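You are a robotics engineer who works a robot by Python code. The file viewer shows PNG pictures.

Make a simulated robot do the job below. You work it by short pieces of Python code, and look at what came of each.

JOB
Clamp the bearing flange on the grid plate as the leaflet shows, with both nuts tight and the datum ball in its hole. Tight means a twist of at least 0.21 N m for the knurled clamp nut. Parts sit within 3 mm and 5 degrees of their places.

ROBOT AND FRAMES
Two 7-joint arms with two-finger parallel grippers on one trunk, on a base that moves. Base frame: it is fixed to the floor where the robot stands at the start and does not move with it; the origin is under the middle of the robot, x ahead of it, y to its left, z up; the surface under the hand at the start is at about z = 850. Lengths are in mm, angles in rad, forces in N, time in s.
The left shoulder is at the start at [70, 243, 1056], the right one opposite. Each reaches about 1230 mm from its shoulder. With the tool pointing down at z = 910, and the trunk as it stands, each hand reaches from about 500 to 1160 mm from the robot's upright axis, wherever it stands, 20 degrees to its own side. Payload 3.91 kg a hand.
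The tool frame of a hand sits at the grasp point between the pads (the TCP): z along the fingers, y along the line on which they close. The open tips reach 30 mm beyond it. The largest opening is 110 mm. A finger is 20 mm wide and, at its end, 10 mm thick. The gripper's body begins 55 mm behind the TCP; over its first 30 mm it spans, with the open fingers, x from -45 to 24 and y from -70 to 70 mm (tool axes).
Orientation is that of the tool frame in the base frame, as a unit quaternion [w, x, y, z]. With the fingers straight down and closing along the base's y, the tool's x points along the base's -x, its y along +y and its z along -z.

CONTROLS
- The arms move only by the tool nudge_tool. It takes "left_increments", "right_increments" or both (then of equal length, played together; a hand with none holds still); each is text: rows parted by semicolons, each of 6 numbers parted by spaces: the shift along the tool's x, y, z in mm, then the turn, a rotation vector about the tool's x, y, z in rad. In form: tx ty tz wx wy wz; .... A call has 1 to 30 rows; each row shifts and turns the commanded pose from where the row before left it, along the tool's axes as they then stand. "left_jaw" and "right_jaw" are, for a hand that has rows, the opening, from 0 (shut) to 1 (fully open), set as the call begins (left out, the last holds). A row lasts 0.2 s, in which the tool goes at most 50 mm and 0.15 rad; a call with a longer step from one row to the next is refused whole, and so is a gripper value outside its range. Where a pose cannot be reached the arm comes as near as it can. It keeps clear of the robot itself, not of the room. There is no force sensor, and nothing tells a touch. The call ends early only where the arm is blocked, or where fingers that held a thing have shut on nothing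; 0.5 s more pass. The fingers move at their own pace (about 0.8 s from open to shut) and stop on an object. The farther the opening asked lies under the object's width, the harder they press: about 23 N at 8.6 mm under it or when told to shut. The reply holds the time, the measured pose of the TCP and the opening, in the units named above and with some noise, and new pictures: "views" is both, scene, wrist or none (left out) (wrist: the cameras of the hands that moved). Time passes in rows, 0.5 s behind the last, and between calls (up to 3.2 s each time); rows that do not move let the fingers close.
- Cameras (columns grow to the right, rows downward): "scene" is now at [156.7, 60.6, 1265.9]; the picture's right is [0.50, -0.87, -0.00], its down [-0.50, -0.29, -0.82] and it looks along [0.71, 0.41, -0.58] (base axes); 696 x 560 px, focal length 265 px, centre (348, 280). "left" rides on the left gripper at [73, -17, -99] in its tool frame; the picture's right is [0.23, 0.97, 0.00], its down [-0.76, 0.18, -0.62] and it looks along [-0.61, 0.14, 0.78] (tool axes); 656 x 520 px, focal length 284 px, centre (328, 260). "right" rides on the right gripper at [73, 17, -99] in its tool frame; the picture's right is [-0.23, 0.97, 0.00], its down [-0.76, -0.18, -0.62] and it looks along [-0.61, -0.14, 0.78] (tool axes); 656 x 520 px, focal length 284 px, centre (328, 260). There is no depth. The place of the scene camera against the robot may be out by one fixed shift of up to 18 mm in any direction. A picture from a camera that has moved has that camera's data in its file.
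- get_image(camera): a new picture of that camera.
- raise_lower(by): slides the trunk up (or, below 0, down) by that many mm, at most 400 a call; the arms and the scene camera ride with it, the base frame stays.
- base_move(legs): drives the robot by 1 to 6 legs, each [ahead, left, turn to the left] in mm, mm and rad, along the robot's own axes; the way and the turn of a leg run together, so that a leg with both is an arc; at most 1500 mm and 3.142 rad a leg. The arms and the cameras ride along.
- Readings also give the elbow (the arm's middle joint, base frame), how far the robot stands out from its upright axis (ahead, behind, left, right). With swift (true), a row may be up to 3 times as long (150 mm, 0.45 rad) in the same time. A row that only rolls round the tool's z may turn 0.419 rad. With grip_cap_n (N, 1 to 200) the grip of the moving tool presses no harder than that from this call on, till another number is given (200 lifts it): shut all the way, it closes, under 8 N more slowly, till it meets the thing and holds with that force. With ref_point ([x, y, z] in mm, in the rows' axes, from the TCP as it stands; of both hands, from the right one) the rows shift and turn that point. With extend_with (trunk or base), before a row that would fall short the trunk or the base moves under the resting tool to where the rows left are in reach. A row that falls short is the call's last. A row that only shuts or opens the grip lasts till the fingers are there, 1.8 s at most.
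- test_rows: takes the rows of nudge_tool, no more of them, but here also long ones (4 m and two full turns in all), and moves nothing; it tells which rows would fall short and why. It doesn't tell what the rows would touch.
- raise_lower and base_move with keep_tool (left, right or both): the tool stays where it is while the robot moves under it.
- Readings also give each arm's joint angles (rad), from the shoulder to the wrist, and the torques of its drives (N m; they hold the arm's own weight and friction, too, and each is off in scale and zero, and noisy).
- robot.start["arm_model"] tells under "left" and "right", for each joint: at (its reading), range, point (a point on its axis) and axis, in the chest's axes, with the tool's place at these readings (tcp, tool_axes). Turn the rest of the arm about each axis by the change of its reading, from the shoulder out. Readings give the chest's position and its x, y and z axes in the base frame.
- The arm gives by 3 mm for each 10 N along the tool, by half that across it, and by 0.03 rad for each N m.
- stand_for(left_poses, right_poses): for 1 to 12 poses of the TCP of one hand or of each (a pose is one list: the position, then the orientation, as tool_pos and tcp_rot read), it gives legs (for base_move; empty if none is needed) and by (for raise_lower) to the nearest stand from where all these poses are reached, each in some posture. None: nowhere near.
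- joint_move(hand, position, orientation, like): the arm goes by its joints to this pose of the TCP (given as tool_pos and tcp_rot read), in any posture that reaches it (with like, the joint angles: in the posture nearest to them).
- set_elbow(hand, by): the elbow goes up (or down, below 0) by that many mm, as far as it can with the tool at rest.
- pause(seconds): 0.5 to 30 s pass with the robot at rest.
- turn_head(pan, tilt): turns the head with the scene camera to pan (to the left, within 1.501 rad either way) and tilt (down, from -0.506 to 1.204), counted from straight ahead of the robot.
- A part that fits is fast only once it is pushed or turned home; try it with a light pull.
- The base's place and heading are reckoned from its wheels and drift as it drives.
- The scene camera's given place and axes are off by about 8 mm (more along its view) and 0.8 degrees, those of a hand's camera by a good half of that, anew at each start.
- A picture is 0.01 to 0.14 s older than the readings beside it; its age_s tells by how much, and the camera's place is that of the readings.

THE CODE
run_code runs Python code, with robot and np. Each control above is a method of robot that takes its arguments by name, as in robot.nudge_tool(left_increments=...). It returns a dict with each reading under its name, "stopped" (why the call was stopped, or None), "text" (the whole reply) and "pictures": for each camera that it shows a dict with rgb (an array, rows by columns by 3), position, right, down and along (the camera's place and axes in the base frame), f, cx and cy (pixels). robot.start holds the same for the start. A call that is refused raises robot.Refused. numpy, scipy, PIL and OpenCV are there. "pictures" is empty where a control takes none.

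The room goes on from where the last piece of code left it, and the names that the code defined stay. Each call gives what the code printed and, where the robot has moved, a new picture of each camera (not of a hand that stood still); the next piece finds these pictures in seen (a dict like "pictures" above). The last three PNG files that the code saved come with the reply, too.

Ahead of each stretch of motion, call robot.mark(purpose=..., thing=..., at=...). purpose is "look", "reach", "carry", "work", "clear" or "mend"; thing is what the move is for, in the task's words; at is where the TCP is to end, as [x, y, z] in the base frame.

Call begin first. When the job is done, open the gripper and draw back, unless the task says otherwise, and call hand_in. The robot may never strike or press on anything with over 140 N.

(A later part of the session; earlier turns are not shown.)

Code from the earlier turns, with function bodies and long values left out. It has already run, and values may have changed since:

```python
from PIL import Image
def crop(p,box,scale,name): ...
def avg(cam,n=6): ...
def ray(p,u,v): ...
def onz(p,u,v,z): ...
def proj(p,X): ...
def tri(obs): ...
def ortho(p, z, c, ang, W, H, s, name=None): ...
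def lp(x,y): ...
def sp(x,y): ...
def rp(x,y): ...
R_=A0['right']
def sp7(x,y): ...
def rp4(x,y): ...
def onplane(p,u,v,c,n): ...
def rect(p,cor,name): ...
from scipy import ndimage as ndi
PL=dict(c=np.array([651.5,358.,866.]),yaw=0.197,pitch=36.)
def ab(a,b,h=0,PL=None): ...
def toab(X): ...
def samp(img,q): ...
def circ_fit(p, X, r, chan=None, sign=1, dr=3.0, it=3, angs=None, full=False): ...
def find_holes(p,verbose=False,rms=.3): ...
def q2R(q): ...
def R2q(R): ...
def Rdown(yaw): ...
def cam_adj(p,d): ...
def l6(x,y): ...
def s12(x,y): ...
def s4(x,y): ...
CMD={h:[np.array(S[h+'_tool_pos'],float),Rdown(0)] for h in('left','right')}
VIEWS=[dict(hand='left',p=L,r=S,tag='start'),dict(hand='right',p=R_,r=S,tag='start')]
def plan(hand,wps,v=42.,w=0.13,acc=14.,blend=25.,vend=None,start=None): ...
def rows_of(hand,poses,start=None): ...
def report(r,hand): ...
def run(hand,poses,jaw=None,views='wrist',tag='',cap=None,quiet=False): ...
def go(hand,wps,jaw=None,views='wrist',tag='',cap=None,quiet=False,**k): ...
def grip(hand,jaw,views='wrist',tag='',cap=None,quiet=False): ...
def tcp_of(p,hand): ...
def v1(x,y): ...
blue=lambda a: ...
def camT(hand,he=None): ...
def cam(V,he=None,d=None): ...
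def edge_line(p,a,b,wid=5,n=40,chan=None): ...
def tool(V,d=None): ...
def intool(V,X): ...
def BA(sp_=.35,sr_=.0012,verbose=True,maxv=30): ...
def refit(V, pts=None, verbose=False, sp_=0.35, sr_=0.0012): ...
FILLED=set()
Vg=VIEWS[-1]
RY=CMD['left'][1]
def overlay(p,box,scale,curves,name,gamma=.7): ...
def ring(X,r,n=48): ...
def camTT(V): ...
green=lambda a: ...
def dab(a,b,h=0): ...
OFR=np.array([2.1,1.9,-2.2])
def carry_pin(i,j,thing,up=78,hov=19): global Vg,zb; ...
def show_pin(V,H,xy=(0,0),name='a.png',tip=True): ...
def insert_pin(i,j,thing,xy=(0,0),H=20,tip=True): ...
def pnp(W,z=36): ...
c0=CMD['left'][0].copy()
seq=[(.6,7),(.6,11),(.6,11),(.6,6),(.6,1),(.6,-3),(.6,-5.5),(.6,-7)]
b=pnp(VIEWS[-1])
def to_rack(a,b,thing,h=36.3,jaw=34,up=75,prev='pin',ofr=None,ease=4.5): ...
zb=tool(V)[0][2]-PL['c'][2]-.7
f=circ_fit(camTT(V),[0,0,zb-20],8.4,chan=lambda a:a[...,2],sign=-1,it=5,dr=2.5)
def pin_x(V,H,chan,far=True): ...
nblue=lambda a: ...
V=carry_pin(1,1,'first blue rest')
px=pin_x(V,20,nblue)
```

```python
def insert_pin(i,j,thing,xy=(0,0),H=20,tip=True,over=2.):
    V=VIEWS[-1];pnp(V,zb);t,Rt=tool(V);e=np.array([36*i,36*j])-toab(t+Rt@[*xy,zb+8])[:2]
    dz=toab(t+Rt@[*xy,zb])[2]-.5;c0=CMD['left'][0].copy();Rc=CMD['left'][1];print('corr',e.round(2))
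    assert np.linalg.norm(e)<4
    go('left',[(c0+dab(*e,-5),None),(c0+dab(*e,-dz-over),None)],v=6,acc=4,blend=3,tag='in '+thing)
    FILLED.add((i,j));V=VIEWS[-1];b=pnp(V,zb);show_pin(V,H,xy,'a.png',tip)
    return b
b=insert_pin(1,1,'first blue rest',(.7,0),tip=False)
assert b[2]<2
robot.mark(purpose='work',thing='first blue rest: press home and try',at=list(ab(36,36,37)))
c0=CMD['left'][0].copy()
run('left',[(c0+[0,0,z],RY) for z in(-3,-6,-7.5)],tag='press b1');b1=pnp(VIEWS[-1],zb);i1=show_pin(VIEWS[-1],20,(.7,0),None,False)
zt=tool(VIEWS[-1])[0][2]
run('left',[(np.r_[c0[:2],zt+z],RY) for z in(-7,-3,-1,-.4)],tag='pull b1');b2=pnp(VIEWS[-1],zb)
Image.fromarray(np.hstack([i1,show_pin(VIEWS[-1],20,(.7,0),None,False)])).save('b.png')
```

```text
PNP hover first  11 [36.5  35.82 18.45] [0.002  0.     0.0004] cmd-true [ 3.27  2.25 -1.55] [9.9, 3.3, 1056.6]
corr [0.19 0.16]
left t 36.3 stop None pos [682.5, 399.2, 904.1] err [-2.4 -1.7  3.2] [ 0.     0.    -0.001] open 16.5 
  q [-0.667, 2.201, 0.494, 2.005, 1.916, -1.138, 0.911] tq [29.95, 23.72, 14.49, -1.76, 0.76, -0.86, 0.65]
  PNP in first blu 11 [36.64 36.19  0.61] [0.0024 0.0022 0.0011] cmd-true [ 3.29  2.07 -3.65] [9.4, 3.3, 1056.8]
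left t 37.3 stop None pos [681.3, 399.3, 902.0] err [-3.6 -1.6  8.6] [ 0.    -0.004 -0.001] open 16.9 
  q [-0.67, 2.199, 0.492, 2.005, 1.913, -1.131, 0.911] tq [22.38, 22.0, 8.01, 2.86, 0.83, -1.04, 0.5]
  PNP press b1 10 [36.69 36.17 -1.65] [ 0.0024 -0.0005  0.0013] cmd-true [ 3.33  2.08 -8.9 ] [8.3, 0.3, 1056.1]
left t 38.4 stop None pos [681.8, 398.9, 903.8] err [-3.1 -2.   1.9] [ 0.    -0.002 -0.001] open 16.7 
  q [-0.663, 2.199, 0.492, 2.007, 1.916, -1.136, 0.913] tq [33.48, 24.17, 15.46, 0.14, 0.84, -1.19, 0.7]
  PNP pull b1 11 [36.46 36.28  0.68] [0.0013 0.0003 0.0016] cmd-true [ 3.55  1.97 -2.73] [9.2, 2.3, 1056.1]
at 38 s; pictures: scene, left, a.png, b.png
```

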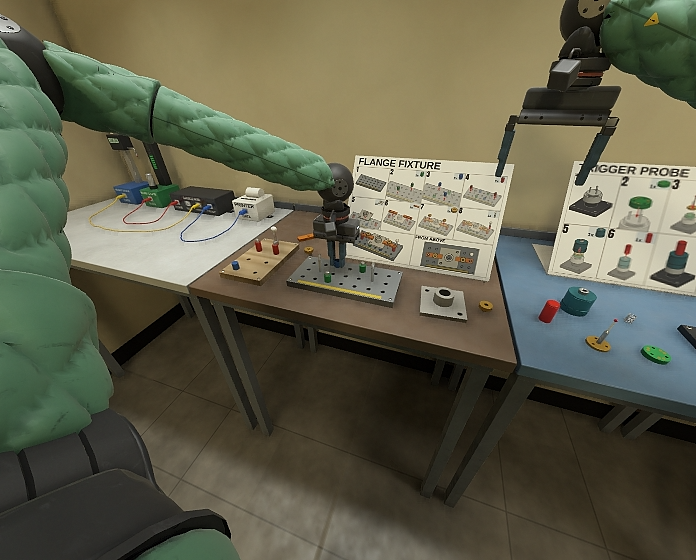

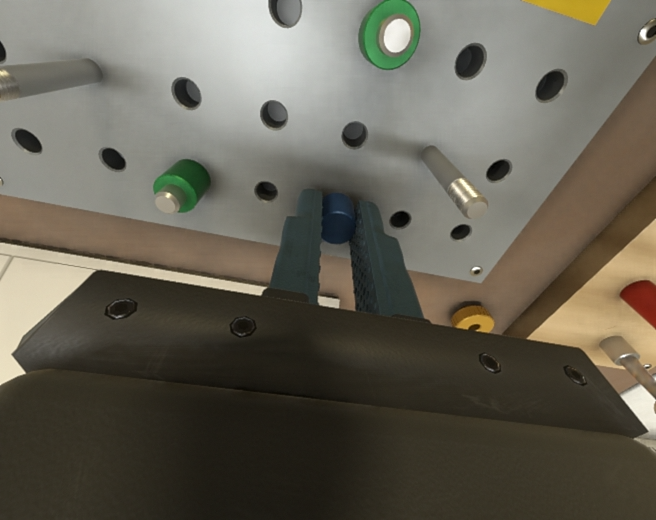

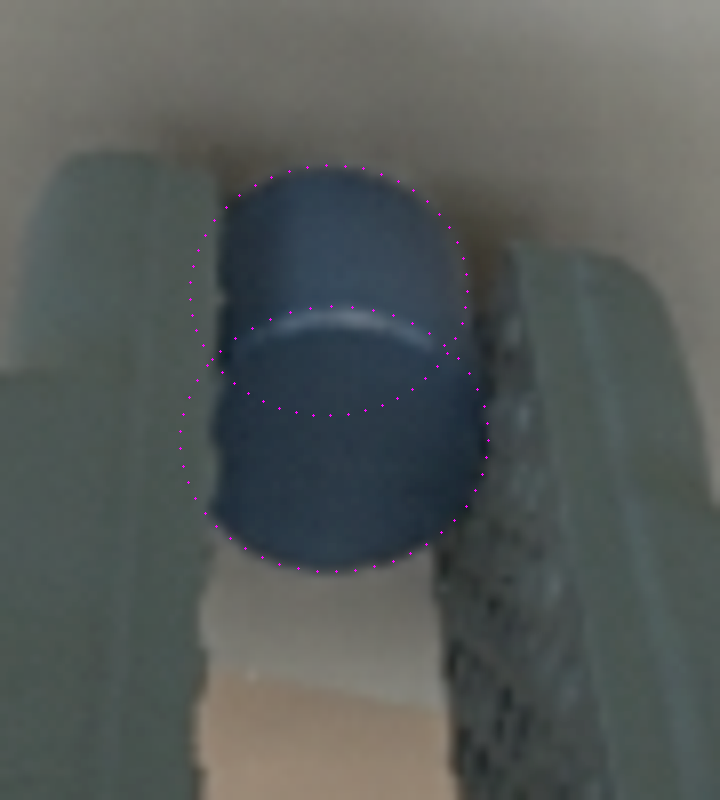

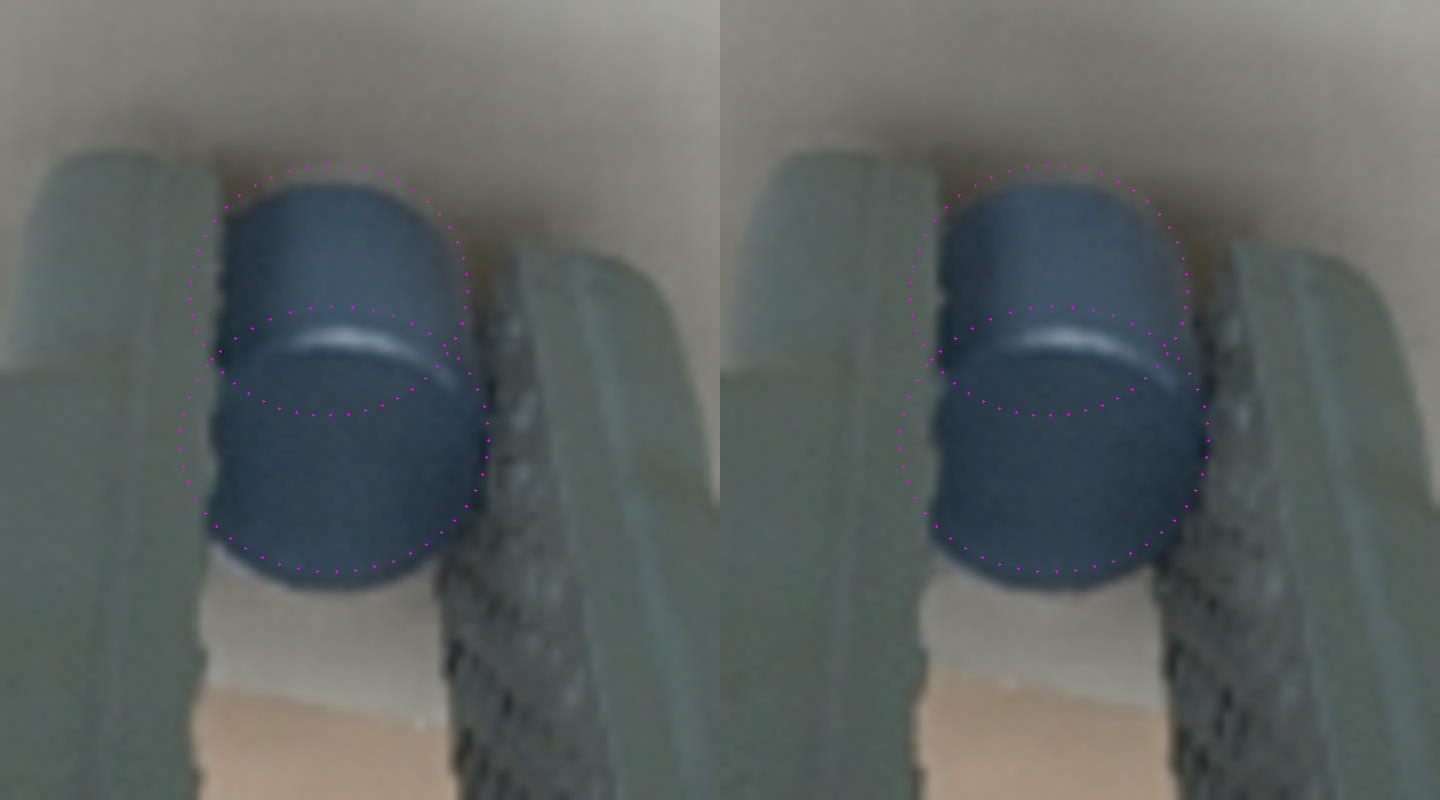

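```python
c0=CMD['left'][0].copy()
run('left',[(c0+[0,0,z],RY) for z in(-3,-5)],tag='reseat b1');b=pnp(VIEWS[-1],zb);assert b[2]<-1.1
OFR=np.array([1.4,1.9,-2.6])
V=to_rack(-60,300,'second blue rest',prev='first blue rest',ease=1.5,jaw=30)
zb=tool(V)[0][2]-PL['c'][2]-.7;print(zb,pin_x(V,20,nblue))
show_pin(V,20,tip=False);
```

```text
left t 38.9 stop None pos [681.1, 398.5, 903.0] err [-3.8 -2.4  6.1] [ 0.    -0.002 -0.001] open 16.7 
  q [-0.668, 2.201, 0.49, 2.007, 1.913, -1.131, 0.913] tq [28.76, 24.12, 13.17, -0.2, 0.52, -0.9, 0.55]
  PNP reseat b1 11 [36.65 36.37 -1.59] [0.001  0.0006 0.0011] cmd-true [ 3.37  1.84 -5.46] [8.8, 1.9, 1056.1]
left t 43.2 stop None pos [533.0, 639.5, 905.2] err [-2.9 -0.7  4. ] [ 0.     0.    -0.001] open 29.7 
  q [-0.332, 1.353, 0.578, 2.054, 1.485, -1.869, 0.569] tq [15.4, 40.4, 18.03, 6.62, 0.9, -1.04, 0.66]
no features
36.72086990643042 [-1.04143538  0.01426332]
at 43 s; pictures: scene, left, a.png
```

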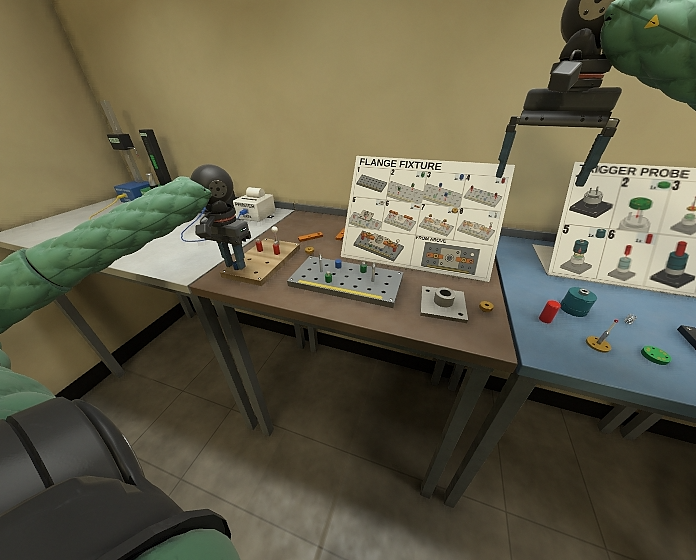

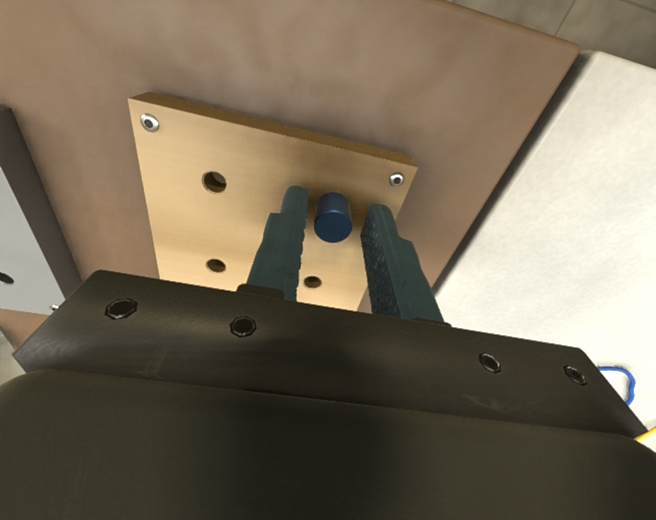

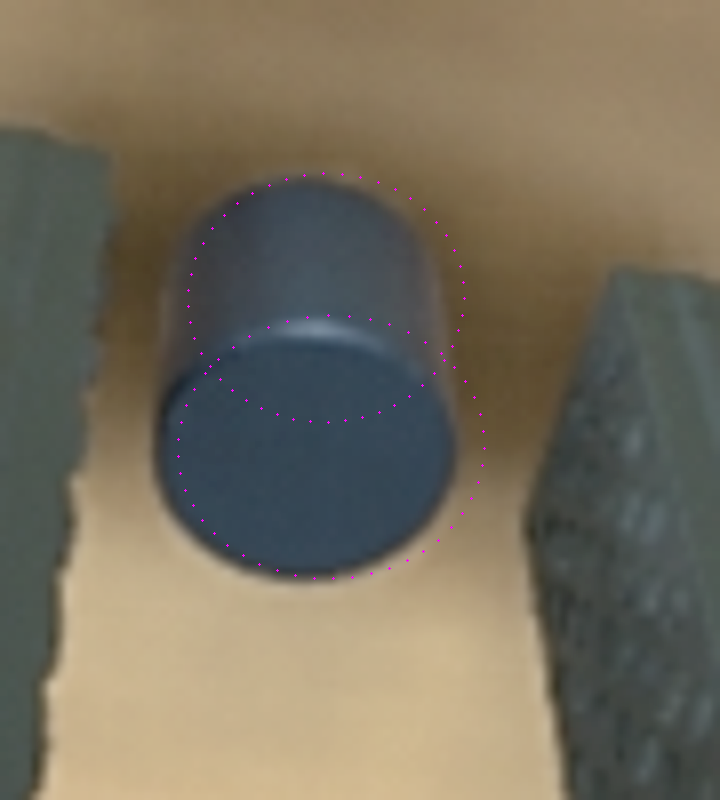

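```python
OFP=np.array([3.4,2.1,-2.4])
def carry_pin(i,j,thing,up=78,hov=19,sh=(0,0),blend=[40,30]):
    global Vg,zb
    c0=CMD['left'][0]+dab(*sh)
    run('left',[(c0,RY)]*(2 if any(sh) else 1),jaw=0,tag='grip '+thing);Vg=VIEWS[-1];refit(Vg);zb=(tool(Vg)[0][2]+tool(VIEWS[-2])[0][2])/2-PL['c'][2]-.7
    assert 14<Vg['r']['left_opening']<21
    c0=CMD['left'][0].copy();tg=ab(36*i,36*j,zb+.7)
    robot.mark(purpose='carry',thing=thing,at=list(tg));tg=tg+OFP
    go('left',[(c0+[0,0,up],RY),(tg+[0,0,up],RY),(tg+[0,0,hov],RY)],blend=blend,tag='hover '+thing)
    V=VIEWS[-1];refit(V);t,Rt=tool(V);print('zb',zb,'axis at peg',toab(t+Rt@[0,0,zb+8]).round(2))
    return V
V=carry_pin(-1,-1,'second blue rest',sh=(0,-1.5),up=65);px=pin_x(V,20,nblue);print(px);show_pin(V,20,(px.mean(),0),tip=False);
```

```text
left t 43.8 stop None pos [533.6, 637.9, 904.6] err [-2.6 -0.9  3.4] [ 0.     0.    -0.001] open 16.7 
  q [-0.332, 1.354, 0.576, 2.056, 1.489, -1.868, 0.572] tq [15.77, 41.77, 17.34, 6.54, 0.73, -0.89, 0.55]
no features
left t 47.0 stop None pos [625.9, 311.7, 924.6] err [-2.2 -4.2  3.3] [ 0.     0.    -0.001] open 16.7 
  q [-0.695, 2.201, 0.642, 2.171, 1.883, -1.185, 1.136] tq [33.06, 20.76, 16.13, 0.91, 0.79, -1.08, 0.66]
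refit 10 [-1.45  0.26  0.14] [0.0006 0.001  0.001 ] rms 0.09 cmd-true [ 4.1   3.61 -2.84]
zb 36.502915339586295 axis at peg [-37.02 -37.3   12.14]
[-1.41036303 -0.82949659]
at 47 s; pictures: scene, left, a.png
```

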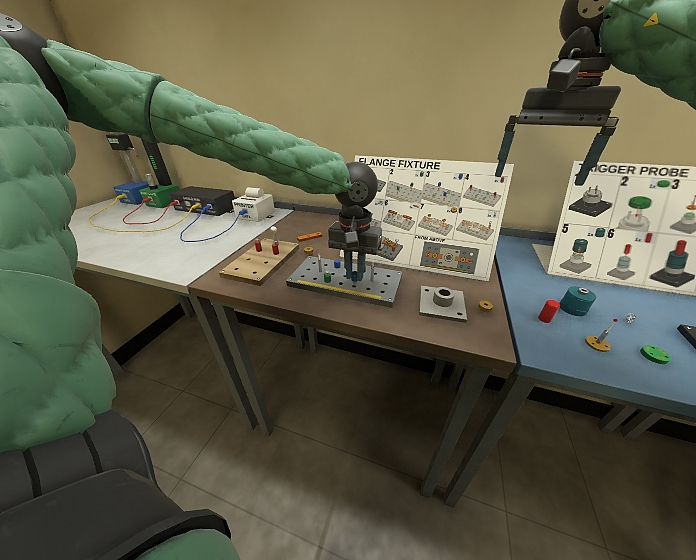

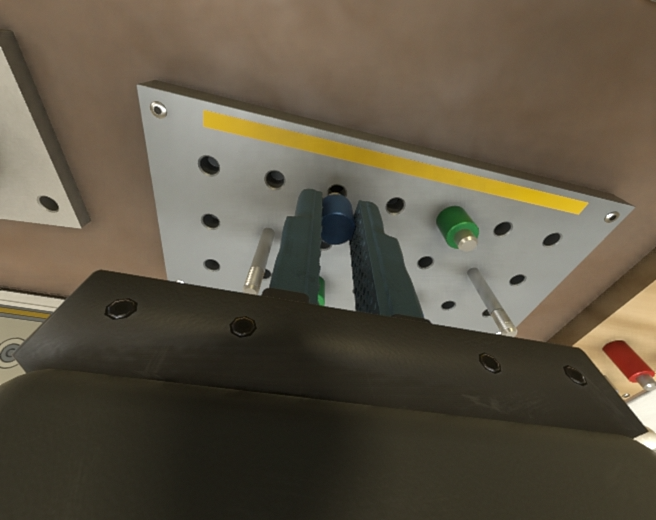

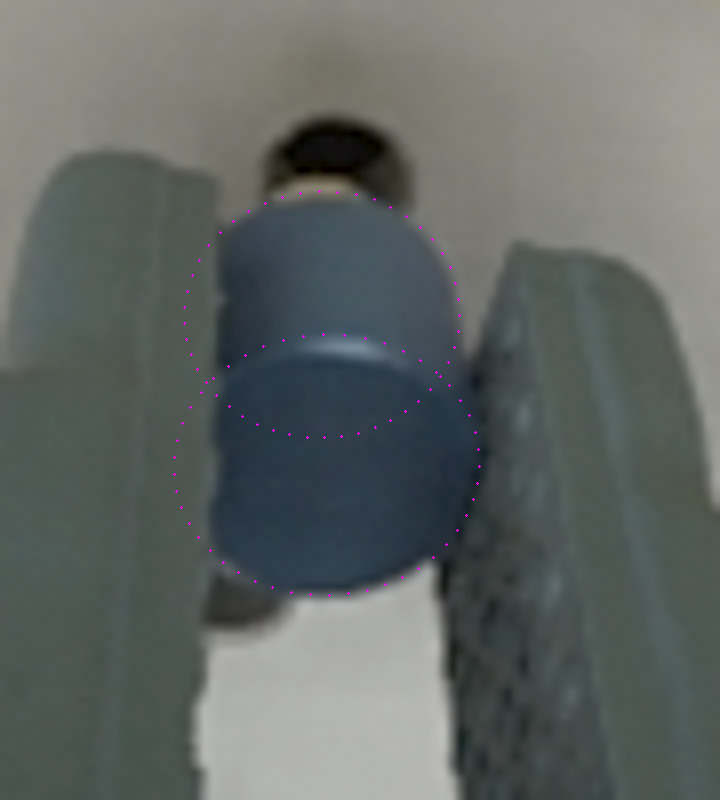

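```python
b=insert_pin(-1,-1,'second blue rest',(-1.0,0),tip=False,over=3.5);px2=pin_x(VIEWS[-1],20,nblue);print(px2)
assert b[2]<1.5 and abs(px2[1]-px[1])<.6
OFR=np.array([1.8,1.6,-2.7])
V=to_rack(50,240,'first red post',prev='second blue rest',ease=2.5,jaw=30,h=40,up=65)
zb=tool(V)[0][2]-PL['c'][2]-.7
show_pin(V,30,name='b.png');
```

```text
PNP hover second 10 [-36.97 -37.34  20.19] [0.0008 0.003  0.0012] cmd-true [ 3.97  3.64 -2.89] [9.2, 3.5, 1055.2]
corr [-0.01  1.33]
left t 48.4 stop None pos [623.9, 313.4, 904.4] err [-3.9 -3.8  6.3] [-0.002 -0.    -0.003] open 16.7 
  q [-0.721, 2.204, 0.627, 2.173, 1.855, -1.154, 1.143] tq [28.89, 20.95, 13.2, 1.01, 0.73, -1.04, 0.54]
  PNP in second bl 8 [-36.69 -35.71   0.09] [0.0001 0.0003 0.0012] cmd-true [ 3.85  3.27 -5.98] [10.2, 2.1, 1056.4]
[-1.2547371  -0.80332777]
left t 52.4 stop None pos [652.5, 601.6, 904.3] err [-3.5 -1.4 -0.5] [-0.004  0.002 -0.003] open 29.7 
  q [-0.546, 1.819, 0.48, 1.874, 1.745, -1.426, 0.609] tq [25.51, 36.54, 18.98, 2.66, 0.82, -0.92, 0.64]
refit 1 [ 0.58 -0.52  0.92] [-0.0012 -0.0003  0.0006] rms 0.13 cmd-true [ 2.86  2.1  -0.69]
at 52 s; pictures: scene, left, a.png, b.png
```

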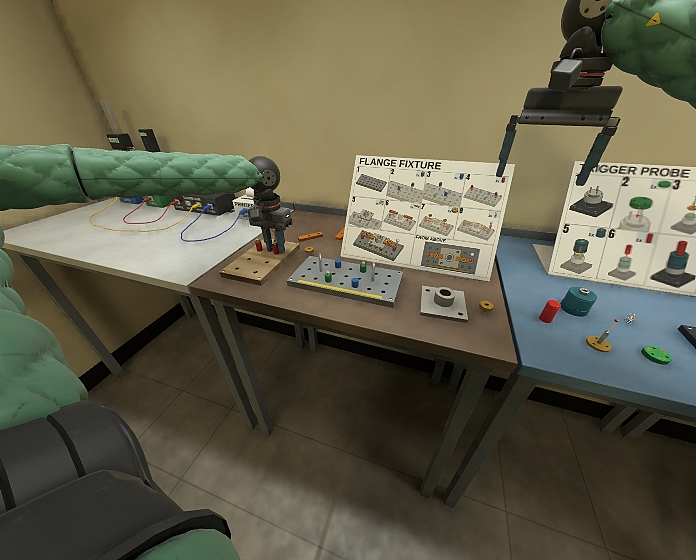

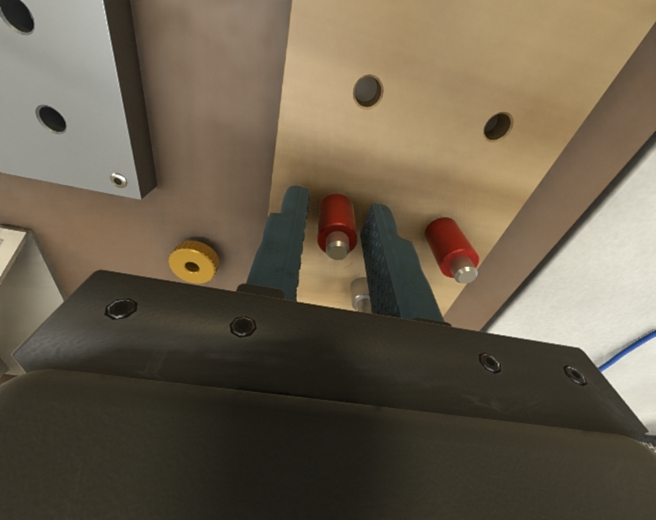

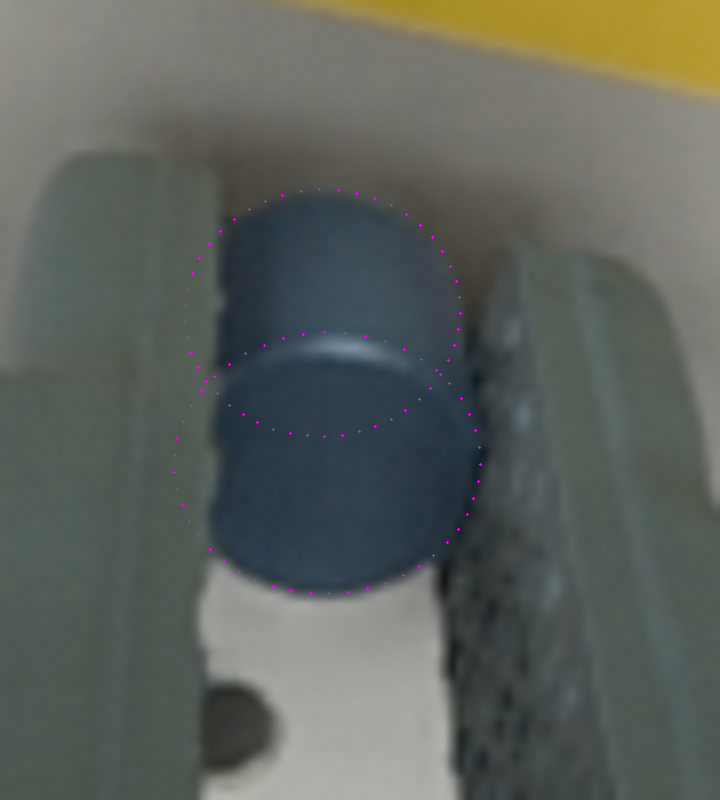

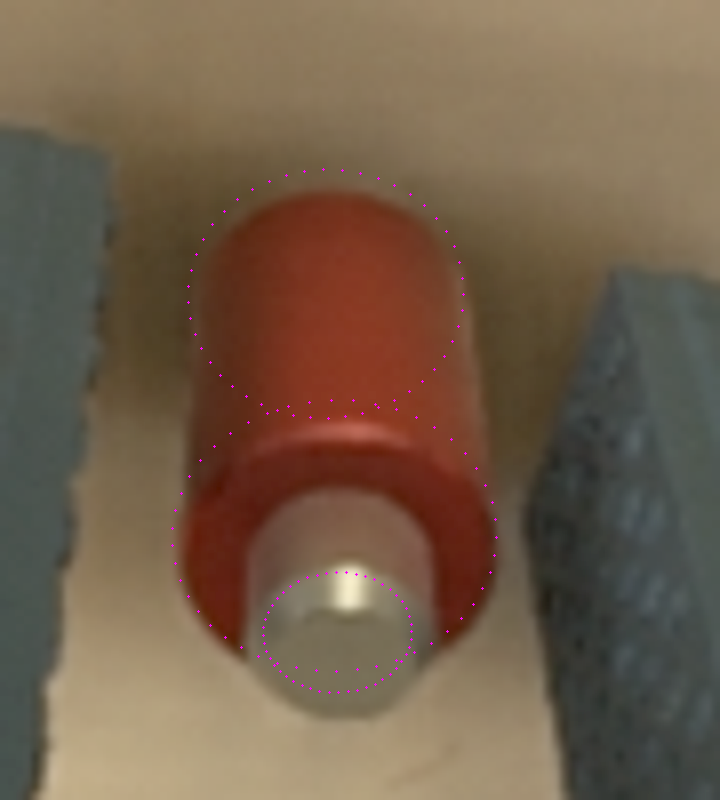

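```python
cT=camT('left')
for uv in[(262,211),(250,243),(237,280),(418.5,243),(444,298),(453,322)]: print(onplane(cT,*uv,np.array([9.6,0,0]),np.array([1.,0,0])).round(1))
nred=lambda a:(a[...,0]-a[...,1])
V=carry_pin(0,3,'first red post',up=50,blend=[28,25]);px=pin_x(V,30,nred,False);print(px);show_pin(V,30,(px.mean()+.2,0));
```

```text
[  9.6 -32.7   1.5]
[  9.6 -32.5 -20.4]
[  9.6 -32.2 -38.4]
[ 9.6 32.9  1.3]
[  9.6  33.6 -30.6]
[  9.6  33.1 -40.9]
left t 52.9 stop None pos [654.6, 601.6, 904.1] err [-1.4 -1.4 -0.7] [-0.004  0.002 -0.001] open 16.6 
  q [-0.548, 1.82, 0.48, 1.873, 1.747, -1.424, 0.607] tq [26.21, 36.08, 20.61, 2.41, 0.71, -1.11, 0.61]
refit 1 [ 0.05 -0.73  0.49] [-0.0009 -0.0001  0.    ] rms 0.07 cmd-true [2.11 2.4  0.08]
left t 55.1 stop None pos [631.4, 460.2, 925.4] err [-3.4 -4.   3.7] [ 0.     0.    -0.003] open 16.6 
  q [-0.581, 1.958, 0.532, 2.068, 1.812, -1.342, 0.874] tq [26.29, 30.16, 18.04, 0.41, 0.77, -1.11, 0.4]
refit 7 [0.31 0.11 0.05] [-0.     -0.      0.0011] rms 0.11 cmd-true [ 2.99  3.37 -3.34]
zb 36.90692848065423 axis at peg [  0.17 106.66  12.64]
[-0.31116032]
at 55 s; pictures: scene, left, a.png
```

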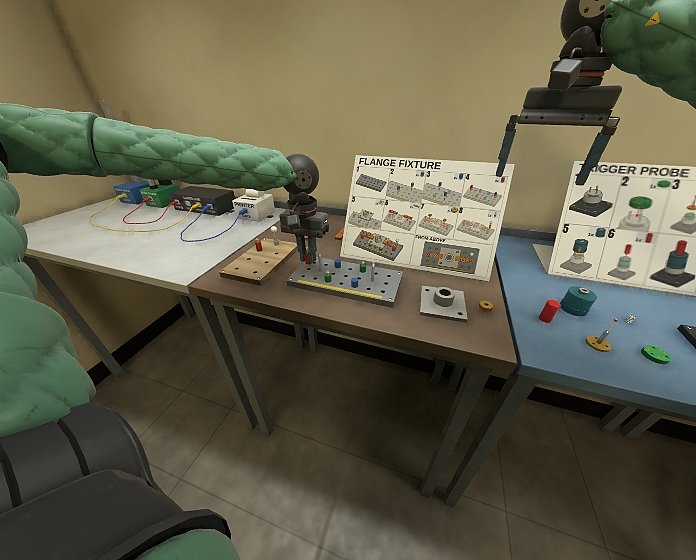

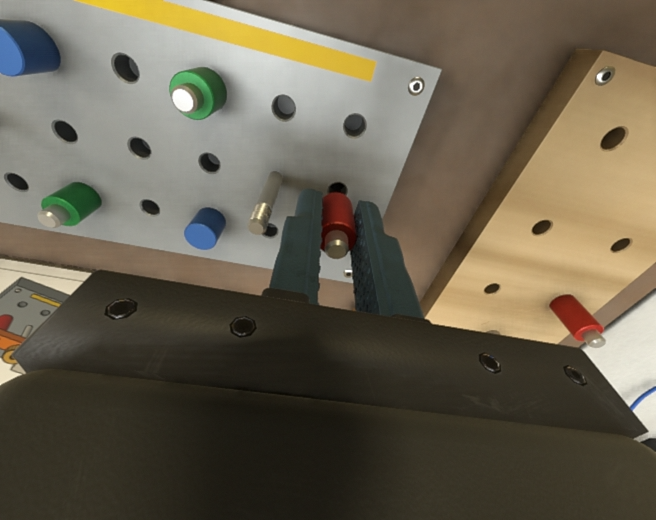

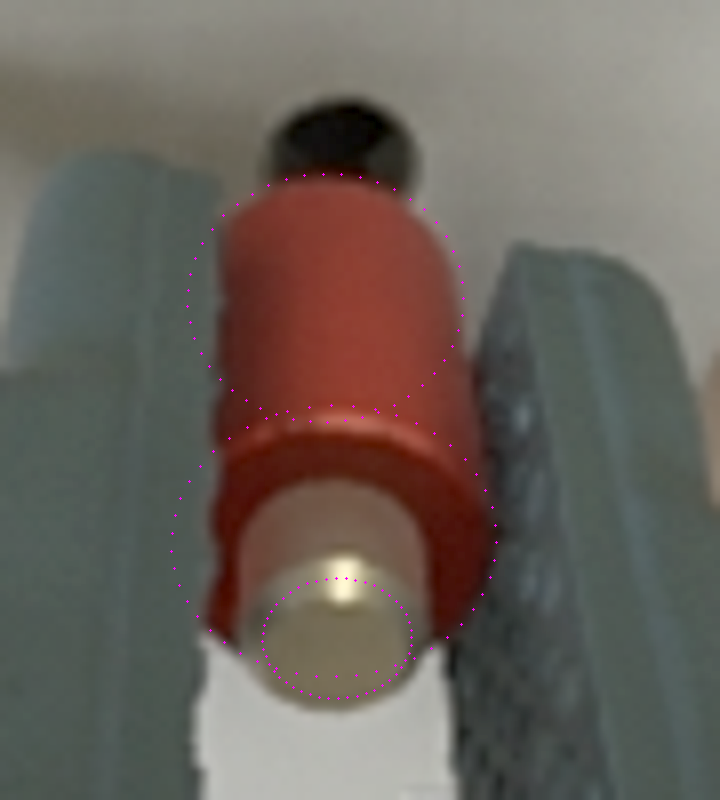

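```python
b=insert_pin(0,3,'first red post',(-.6,0),H=30,over=3.5);px2=pin_x(VIEWS[-1],30,nred,False);print(px2)
assert b[2]<1.5 and abs(px2[0]-px[0])<1
OFR=np.array([2.0,1.6,-2.2])
V=to_rack(50,300,'second red post',prev='first red post',ease=2.5,jaw=27,h=38,up=65)
zb=tool(V)[0][2]-PL['c'][2]-.7
show_pin(V,30,name='b.png');
```

```text
PNP hover first  7 [  0.16 106.67  20.65] [-0.0004  0.0011 -0.0007] cmd-true [ 2.94  3.35 -3.35] [9.9, 2.4, 1055.5]
corr [-0.75  1.33]
left t 56.5 stop None pos [629.4, 462.6, 904.6] err [-4.4 -2.7  6.6] [-0.002 -0.    -0.003] open 16.6 
  q [-0.604, 1.958, 0.517, 2.072, 1.789, -1.311, 0.876] tq [20.72, 28.45, 11.2, 3.19, 0.67, -0.68, 0.53]
  PNP in first red 7 [ -0.52 108.37   0.9 ] [-0.0021  0.0019 -0.0009] cmd-true [ 2.91  2.92 -7.24] [8.9, 2.6, 1056.7]
[-0.60014524]
left t 60.0 stop None pos [640.4, 659.3, 904.8] err [-3.9 -2.5  1.5] [-0.004  0.002 -0.001] open 27.0 
  q [-0.475, 1.731, 0.445, 1.817, 1.696, -1.497, 0.508] tq [23.74, 41.26, 19.04, 2.45, 0.76, -1.06, 0.5]
no features
at 60 s; pictures: scene, left, a.png, b.png
```

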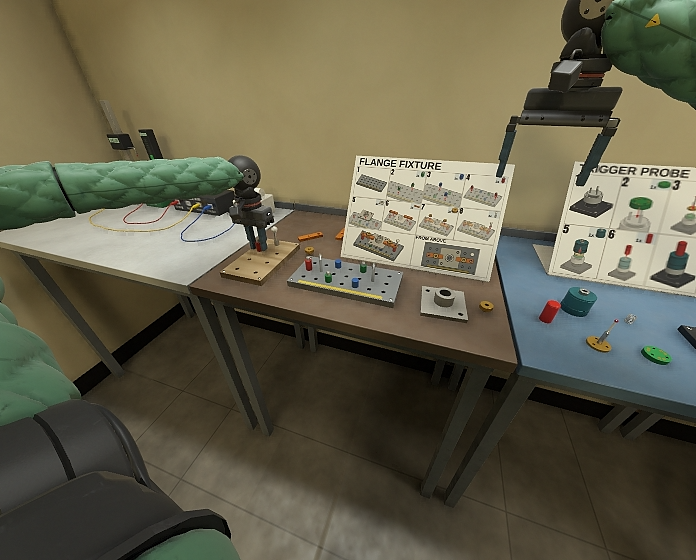

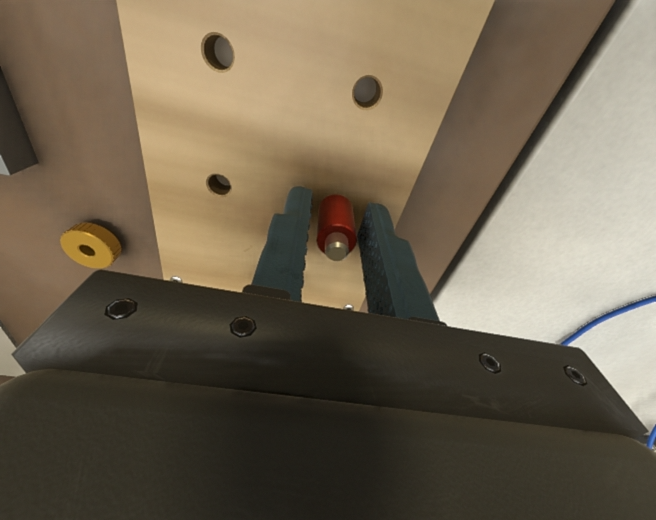

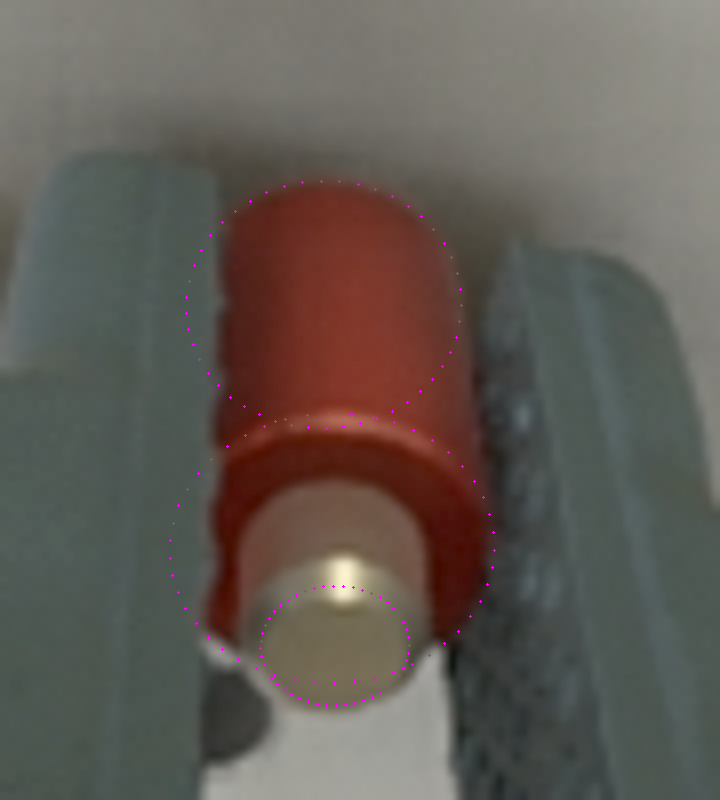

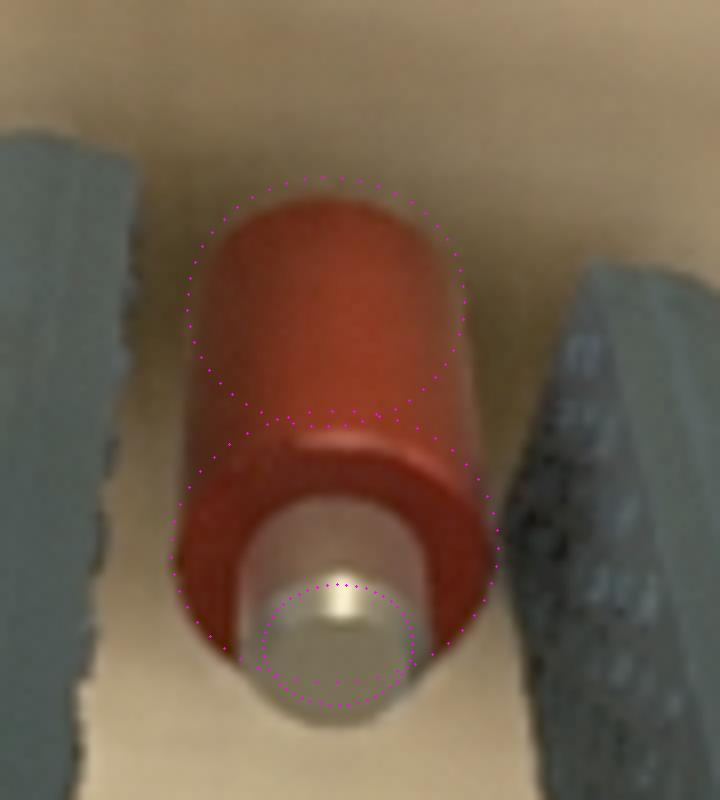

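```python
OFP=np.array([3.4,2.8,-2.8])
V=carry_pin(0,-3,'second red post',up=82,blend=[45,25]);px=pin_x(V,30,nred,False);print(px,pin_x(Vg,30,nred,False));show_pin(V,30,(px.mean()-.3,0));
```

```text
left t 61.0 stop None pos [640.6, 659.9, 905.4] err [-3.7 -1.9  2.1] [-0.004  0.004 -0.001] open 16.6 
  q [-0.475, 1.733, 0.445, 1.815, 1.7, -1.497, 0.506] tq [23.51, 39.52, 18.93, 3.35, 0.89, -1.11, 0.62]
no features
left t 64.6 stop None pos [675.1, 251.2, 922.1] err [-2.6 -2.   1.1] [-0.004  0.004 -0.001] open 16.6 
  q [-0.782, 2.368, 0.705, 2.065, 1.957, -1.121, 1.157] tq [37.39, 16.04, 15.82, -1.38, 0.58, -0.85, 0.79]
refit 8 [-0.22  0.19  1.02] [0.0012 0.0003 0.0013] rms 0.09 cmd-true [ 3.02  3.14 -1.93]
zb 36.65338035785139 axis at peg [   0.12 -108.51   10.83]
[-0.52401839] [-0.77978478]
at 65 s; pictures: scene, left, a.png
```

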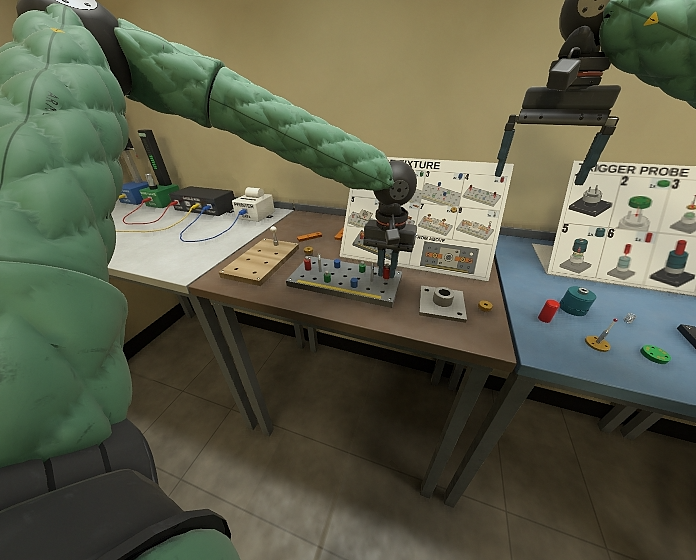

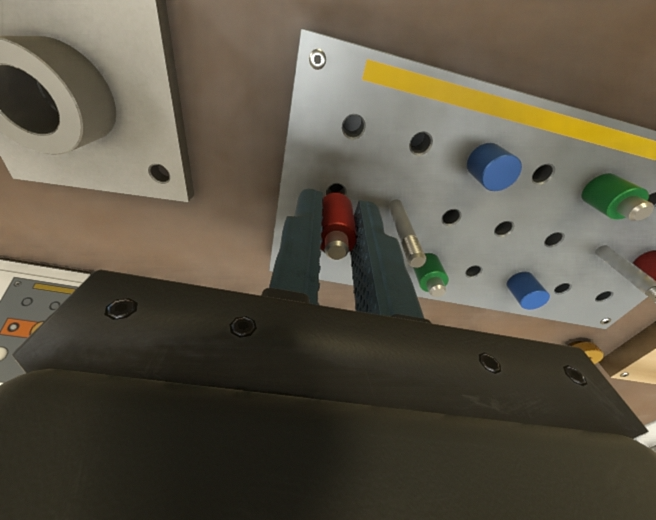

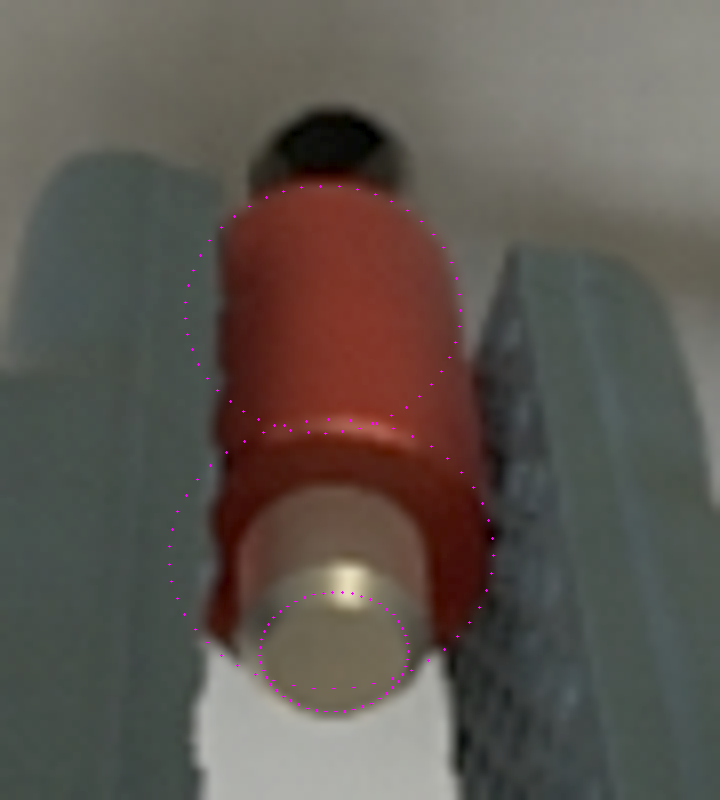

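```python
Vh=VIEWS[-1]
b=insert_pin(0,-3,'second red post',(-.8,0),H=30,over=3.5);print(pin_x(VIEWS[-1],30,nred,False))
crop(Vh['p'],(0,0,220,220),5,'b.png');crop(R_,(300,0,540,120),6,'c.png')
```

```text
PNP hover second 8 [   0.18 -108.55   18.88] [-0.0029  0.0044  0.0003] cmd-true [ 2.96  3.19 -1.98] [9.5, 0.5, 1056.4]
corr [-0.94  0.56]
left t 66.0 stop None pos [672.7, 251.9, 903.6] err [-3.9 -1.6  4.5] [-0.006 -0.001 -0.001] open 16.6 
  q [-0.803, 2.368, 0.691, 2.072, 1.93, -1.091, 1.169] tq [32.04, 15.21, 11.45, 0.9, 0.81, -1.8, 0.8]
  PNP in second re 7 [  -0.47 -107.49    0.44] [-0.0031  0.0011  0.0027] cmd-true [ 2.89  2.65 -5.42] [8.5, 1.2, 1055.4]
[-0.69970464]
at 66 s; pictures: scene, left, a.png, b.png, c.png
```

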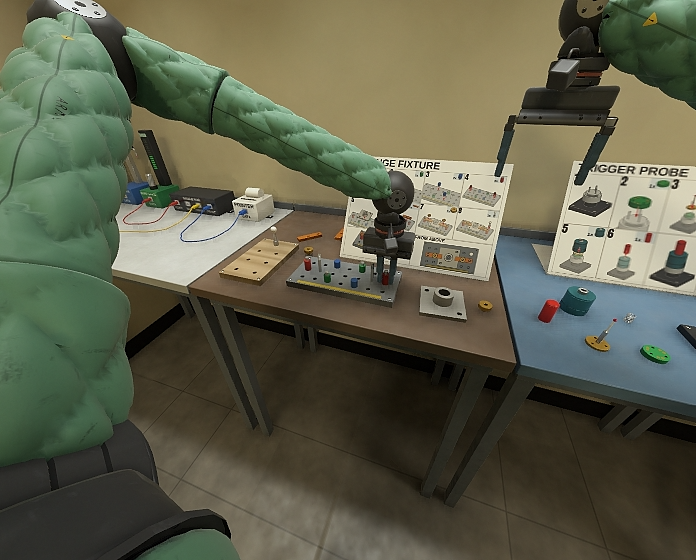

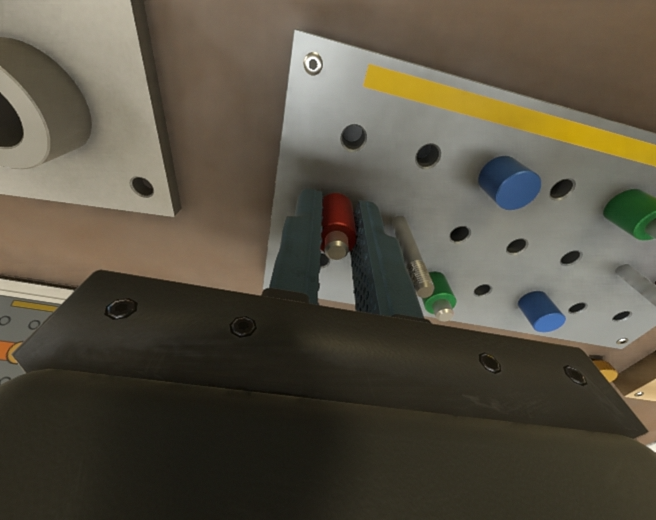

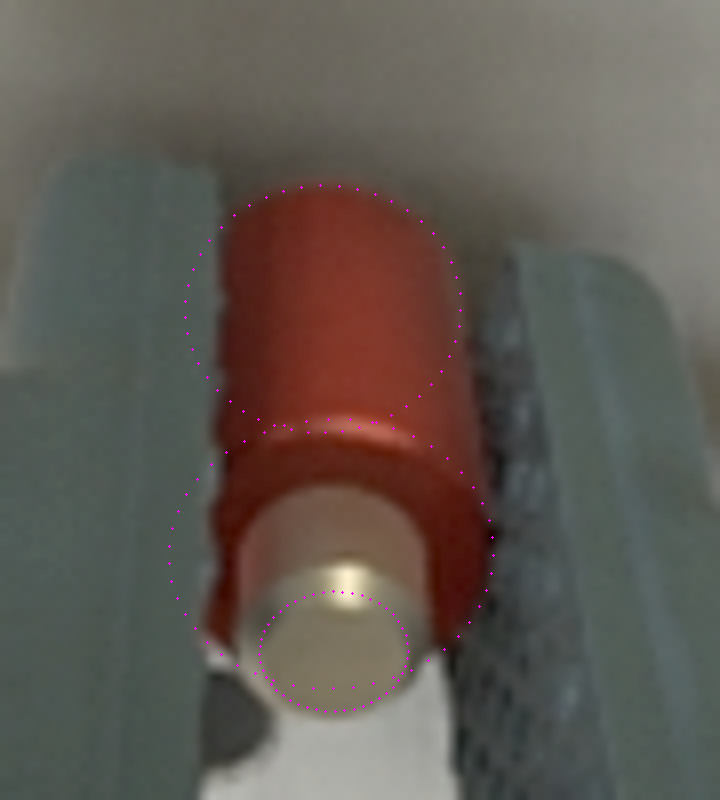

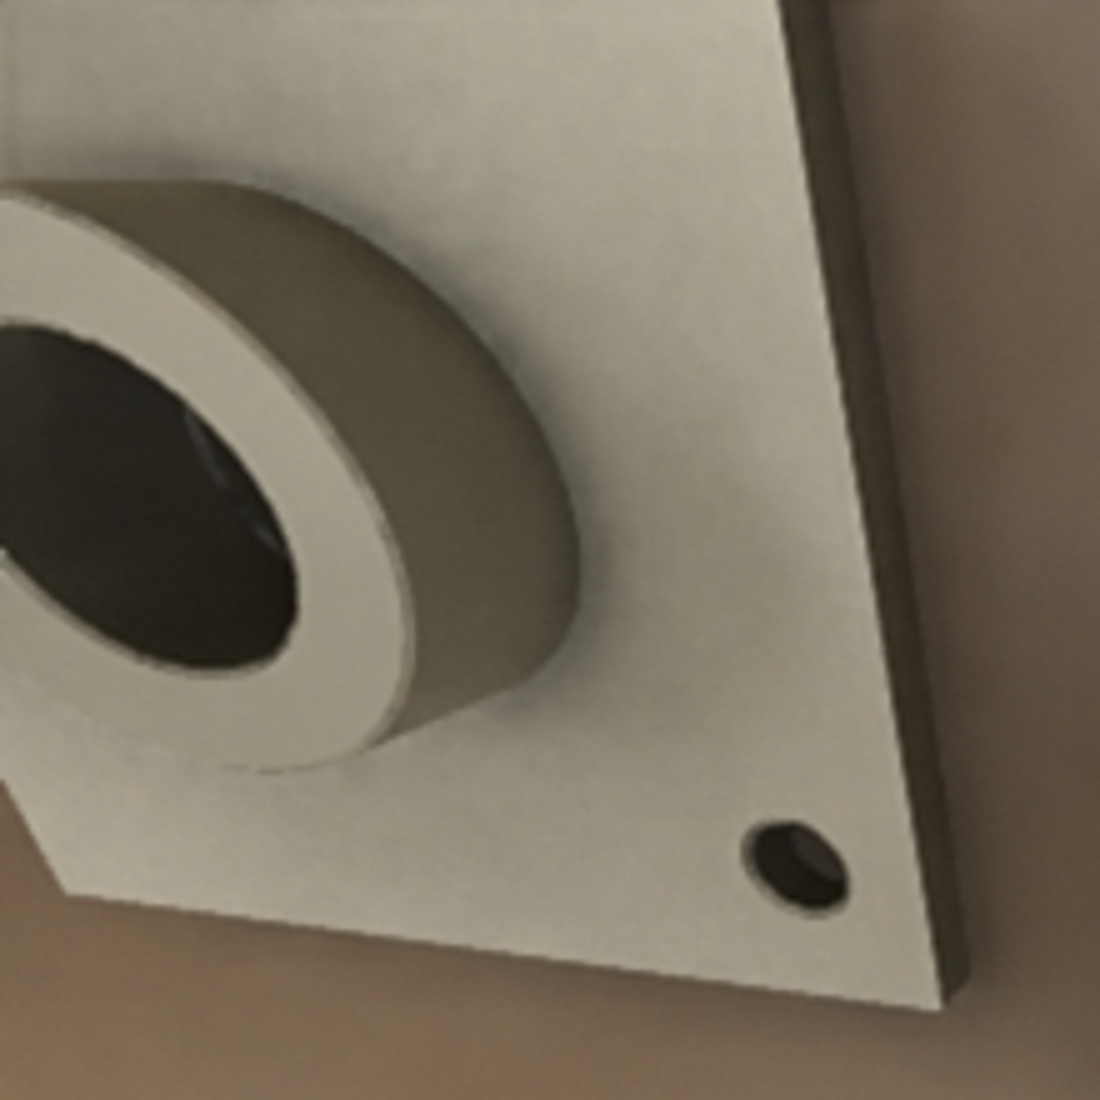

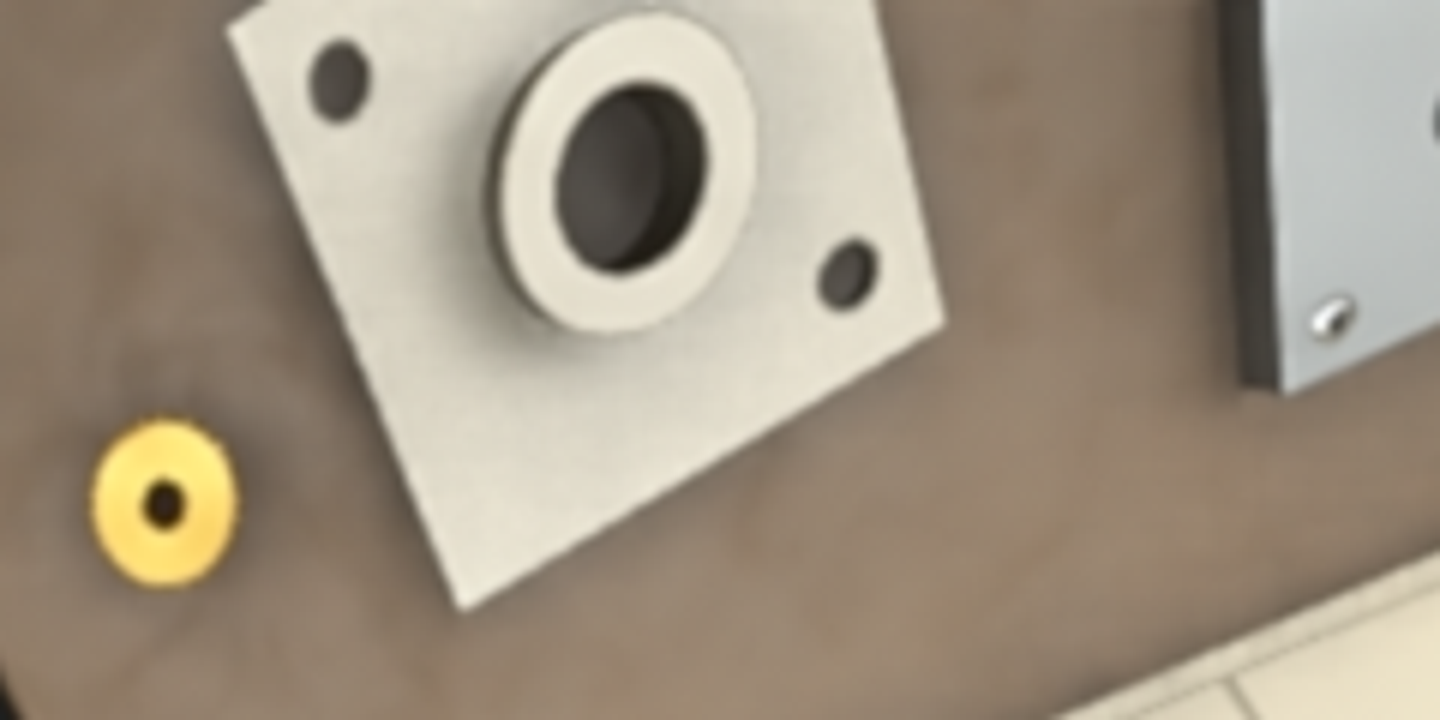

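```python
def Ry(phi): return Rdown(PL['yaw']+phi)
c0=CMD['left'][0].copy()
robot.mark(purpose='clear',thing='second red post',at=list(ab(0,-108,120)))
run('left',[(c0+[0,0,2],RY),(c0+[0,0,2.8],RY)],jaw=26,views=None,quiet=True);c0=CMD['left'][0].copy()
robot.mark(purpose='reach',thing='first orange strap',at=list(ab(212,206,110)))
pp=plan('left',[(c0+[0,0,85],RY),(ab(20,160,125)+OFP,Ry(-.2)),(ab(212,206,110)+OFP,Ry(-.757))],blend=[30,70])
print(len(pp),robot.test_rows(left_increments=rows_of('left',pp))['text'])
run('left',pp,tag='above strap1');VS1=VIEWS[-1]
cR=cam(VIEWS[1]);cH=cam(Vh)
for n,o in dict(hole=[(cH,799/5,866/5),(cR,300+848/6,274/6)],c1=[(cH,941/5,1010/5),(cR,300+946/6,322/6)],c2=[(cH,66/5,893/5),(cR,300+463/6,612/6)],boss=[(cH,125/5,505/5),(cR,300+631/6,178/6)]).items():
    X,e=tri(o);print(n,X.round(1),toab(X).round(1),e)
```

```text
16 every row is in reach
left t 70.6 stop None pos [820.1, 602.8, 977.1] err [-3.  -0.2  2.4] [ 0.001 -0.002 -0.004] open 25.8 
  q [-0.833, 2.142, 0.689, 1.449, 1.965, -1.396, -0.316] tq [38.87, 26.31, 17.87, -1.76, 0.63, -0.96, 0.66]
hole [709.8 153.4 859.2] [  15.6 -210.1   -8.3] [array([0.05, 0.13]), array([-0.04, -0.05])]
c1 [721.5 171.5 860.2] [  30.6 -194.7   -7.3] [array([0.16, 0.38]), array([-0.15, -0.15])]
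c2 [749.5  74.9 859.7] [  38.9 -294.9   -7.8] [array([0.58, 0.97]), array([-0.29, -0.36])]
boss [684.9 108.9 884.9] [ -17.6 -248.7   17.4] [array([0.19, 0.38]), array([-0.07, -0.13])]
at 71 s; pictures: scene, left
```

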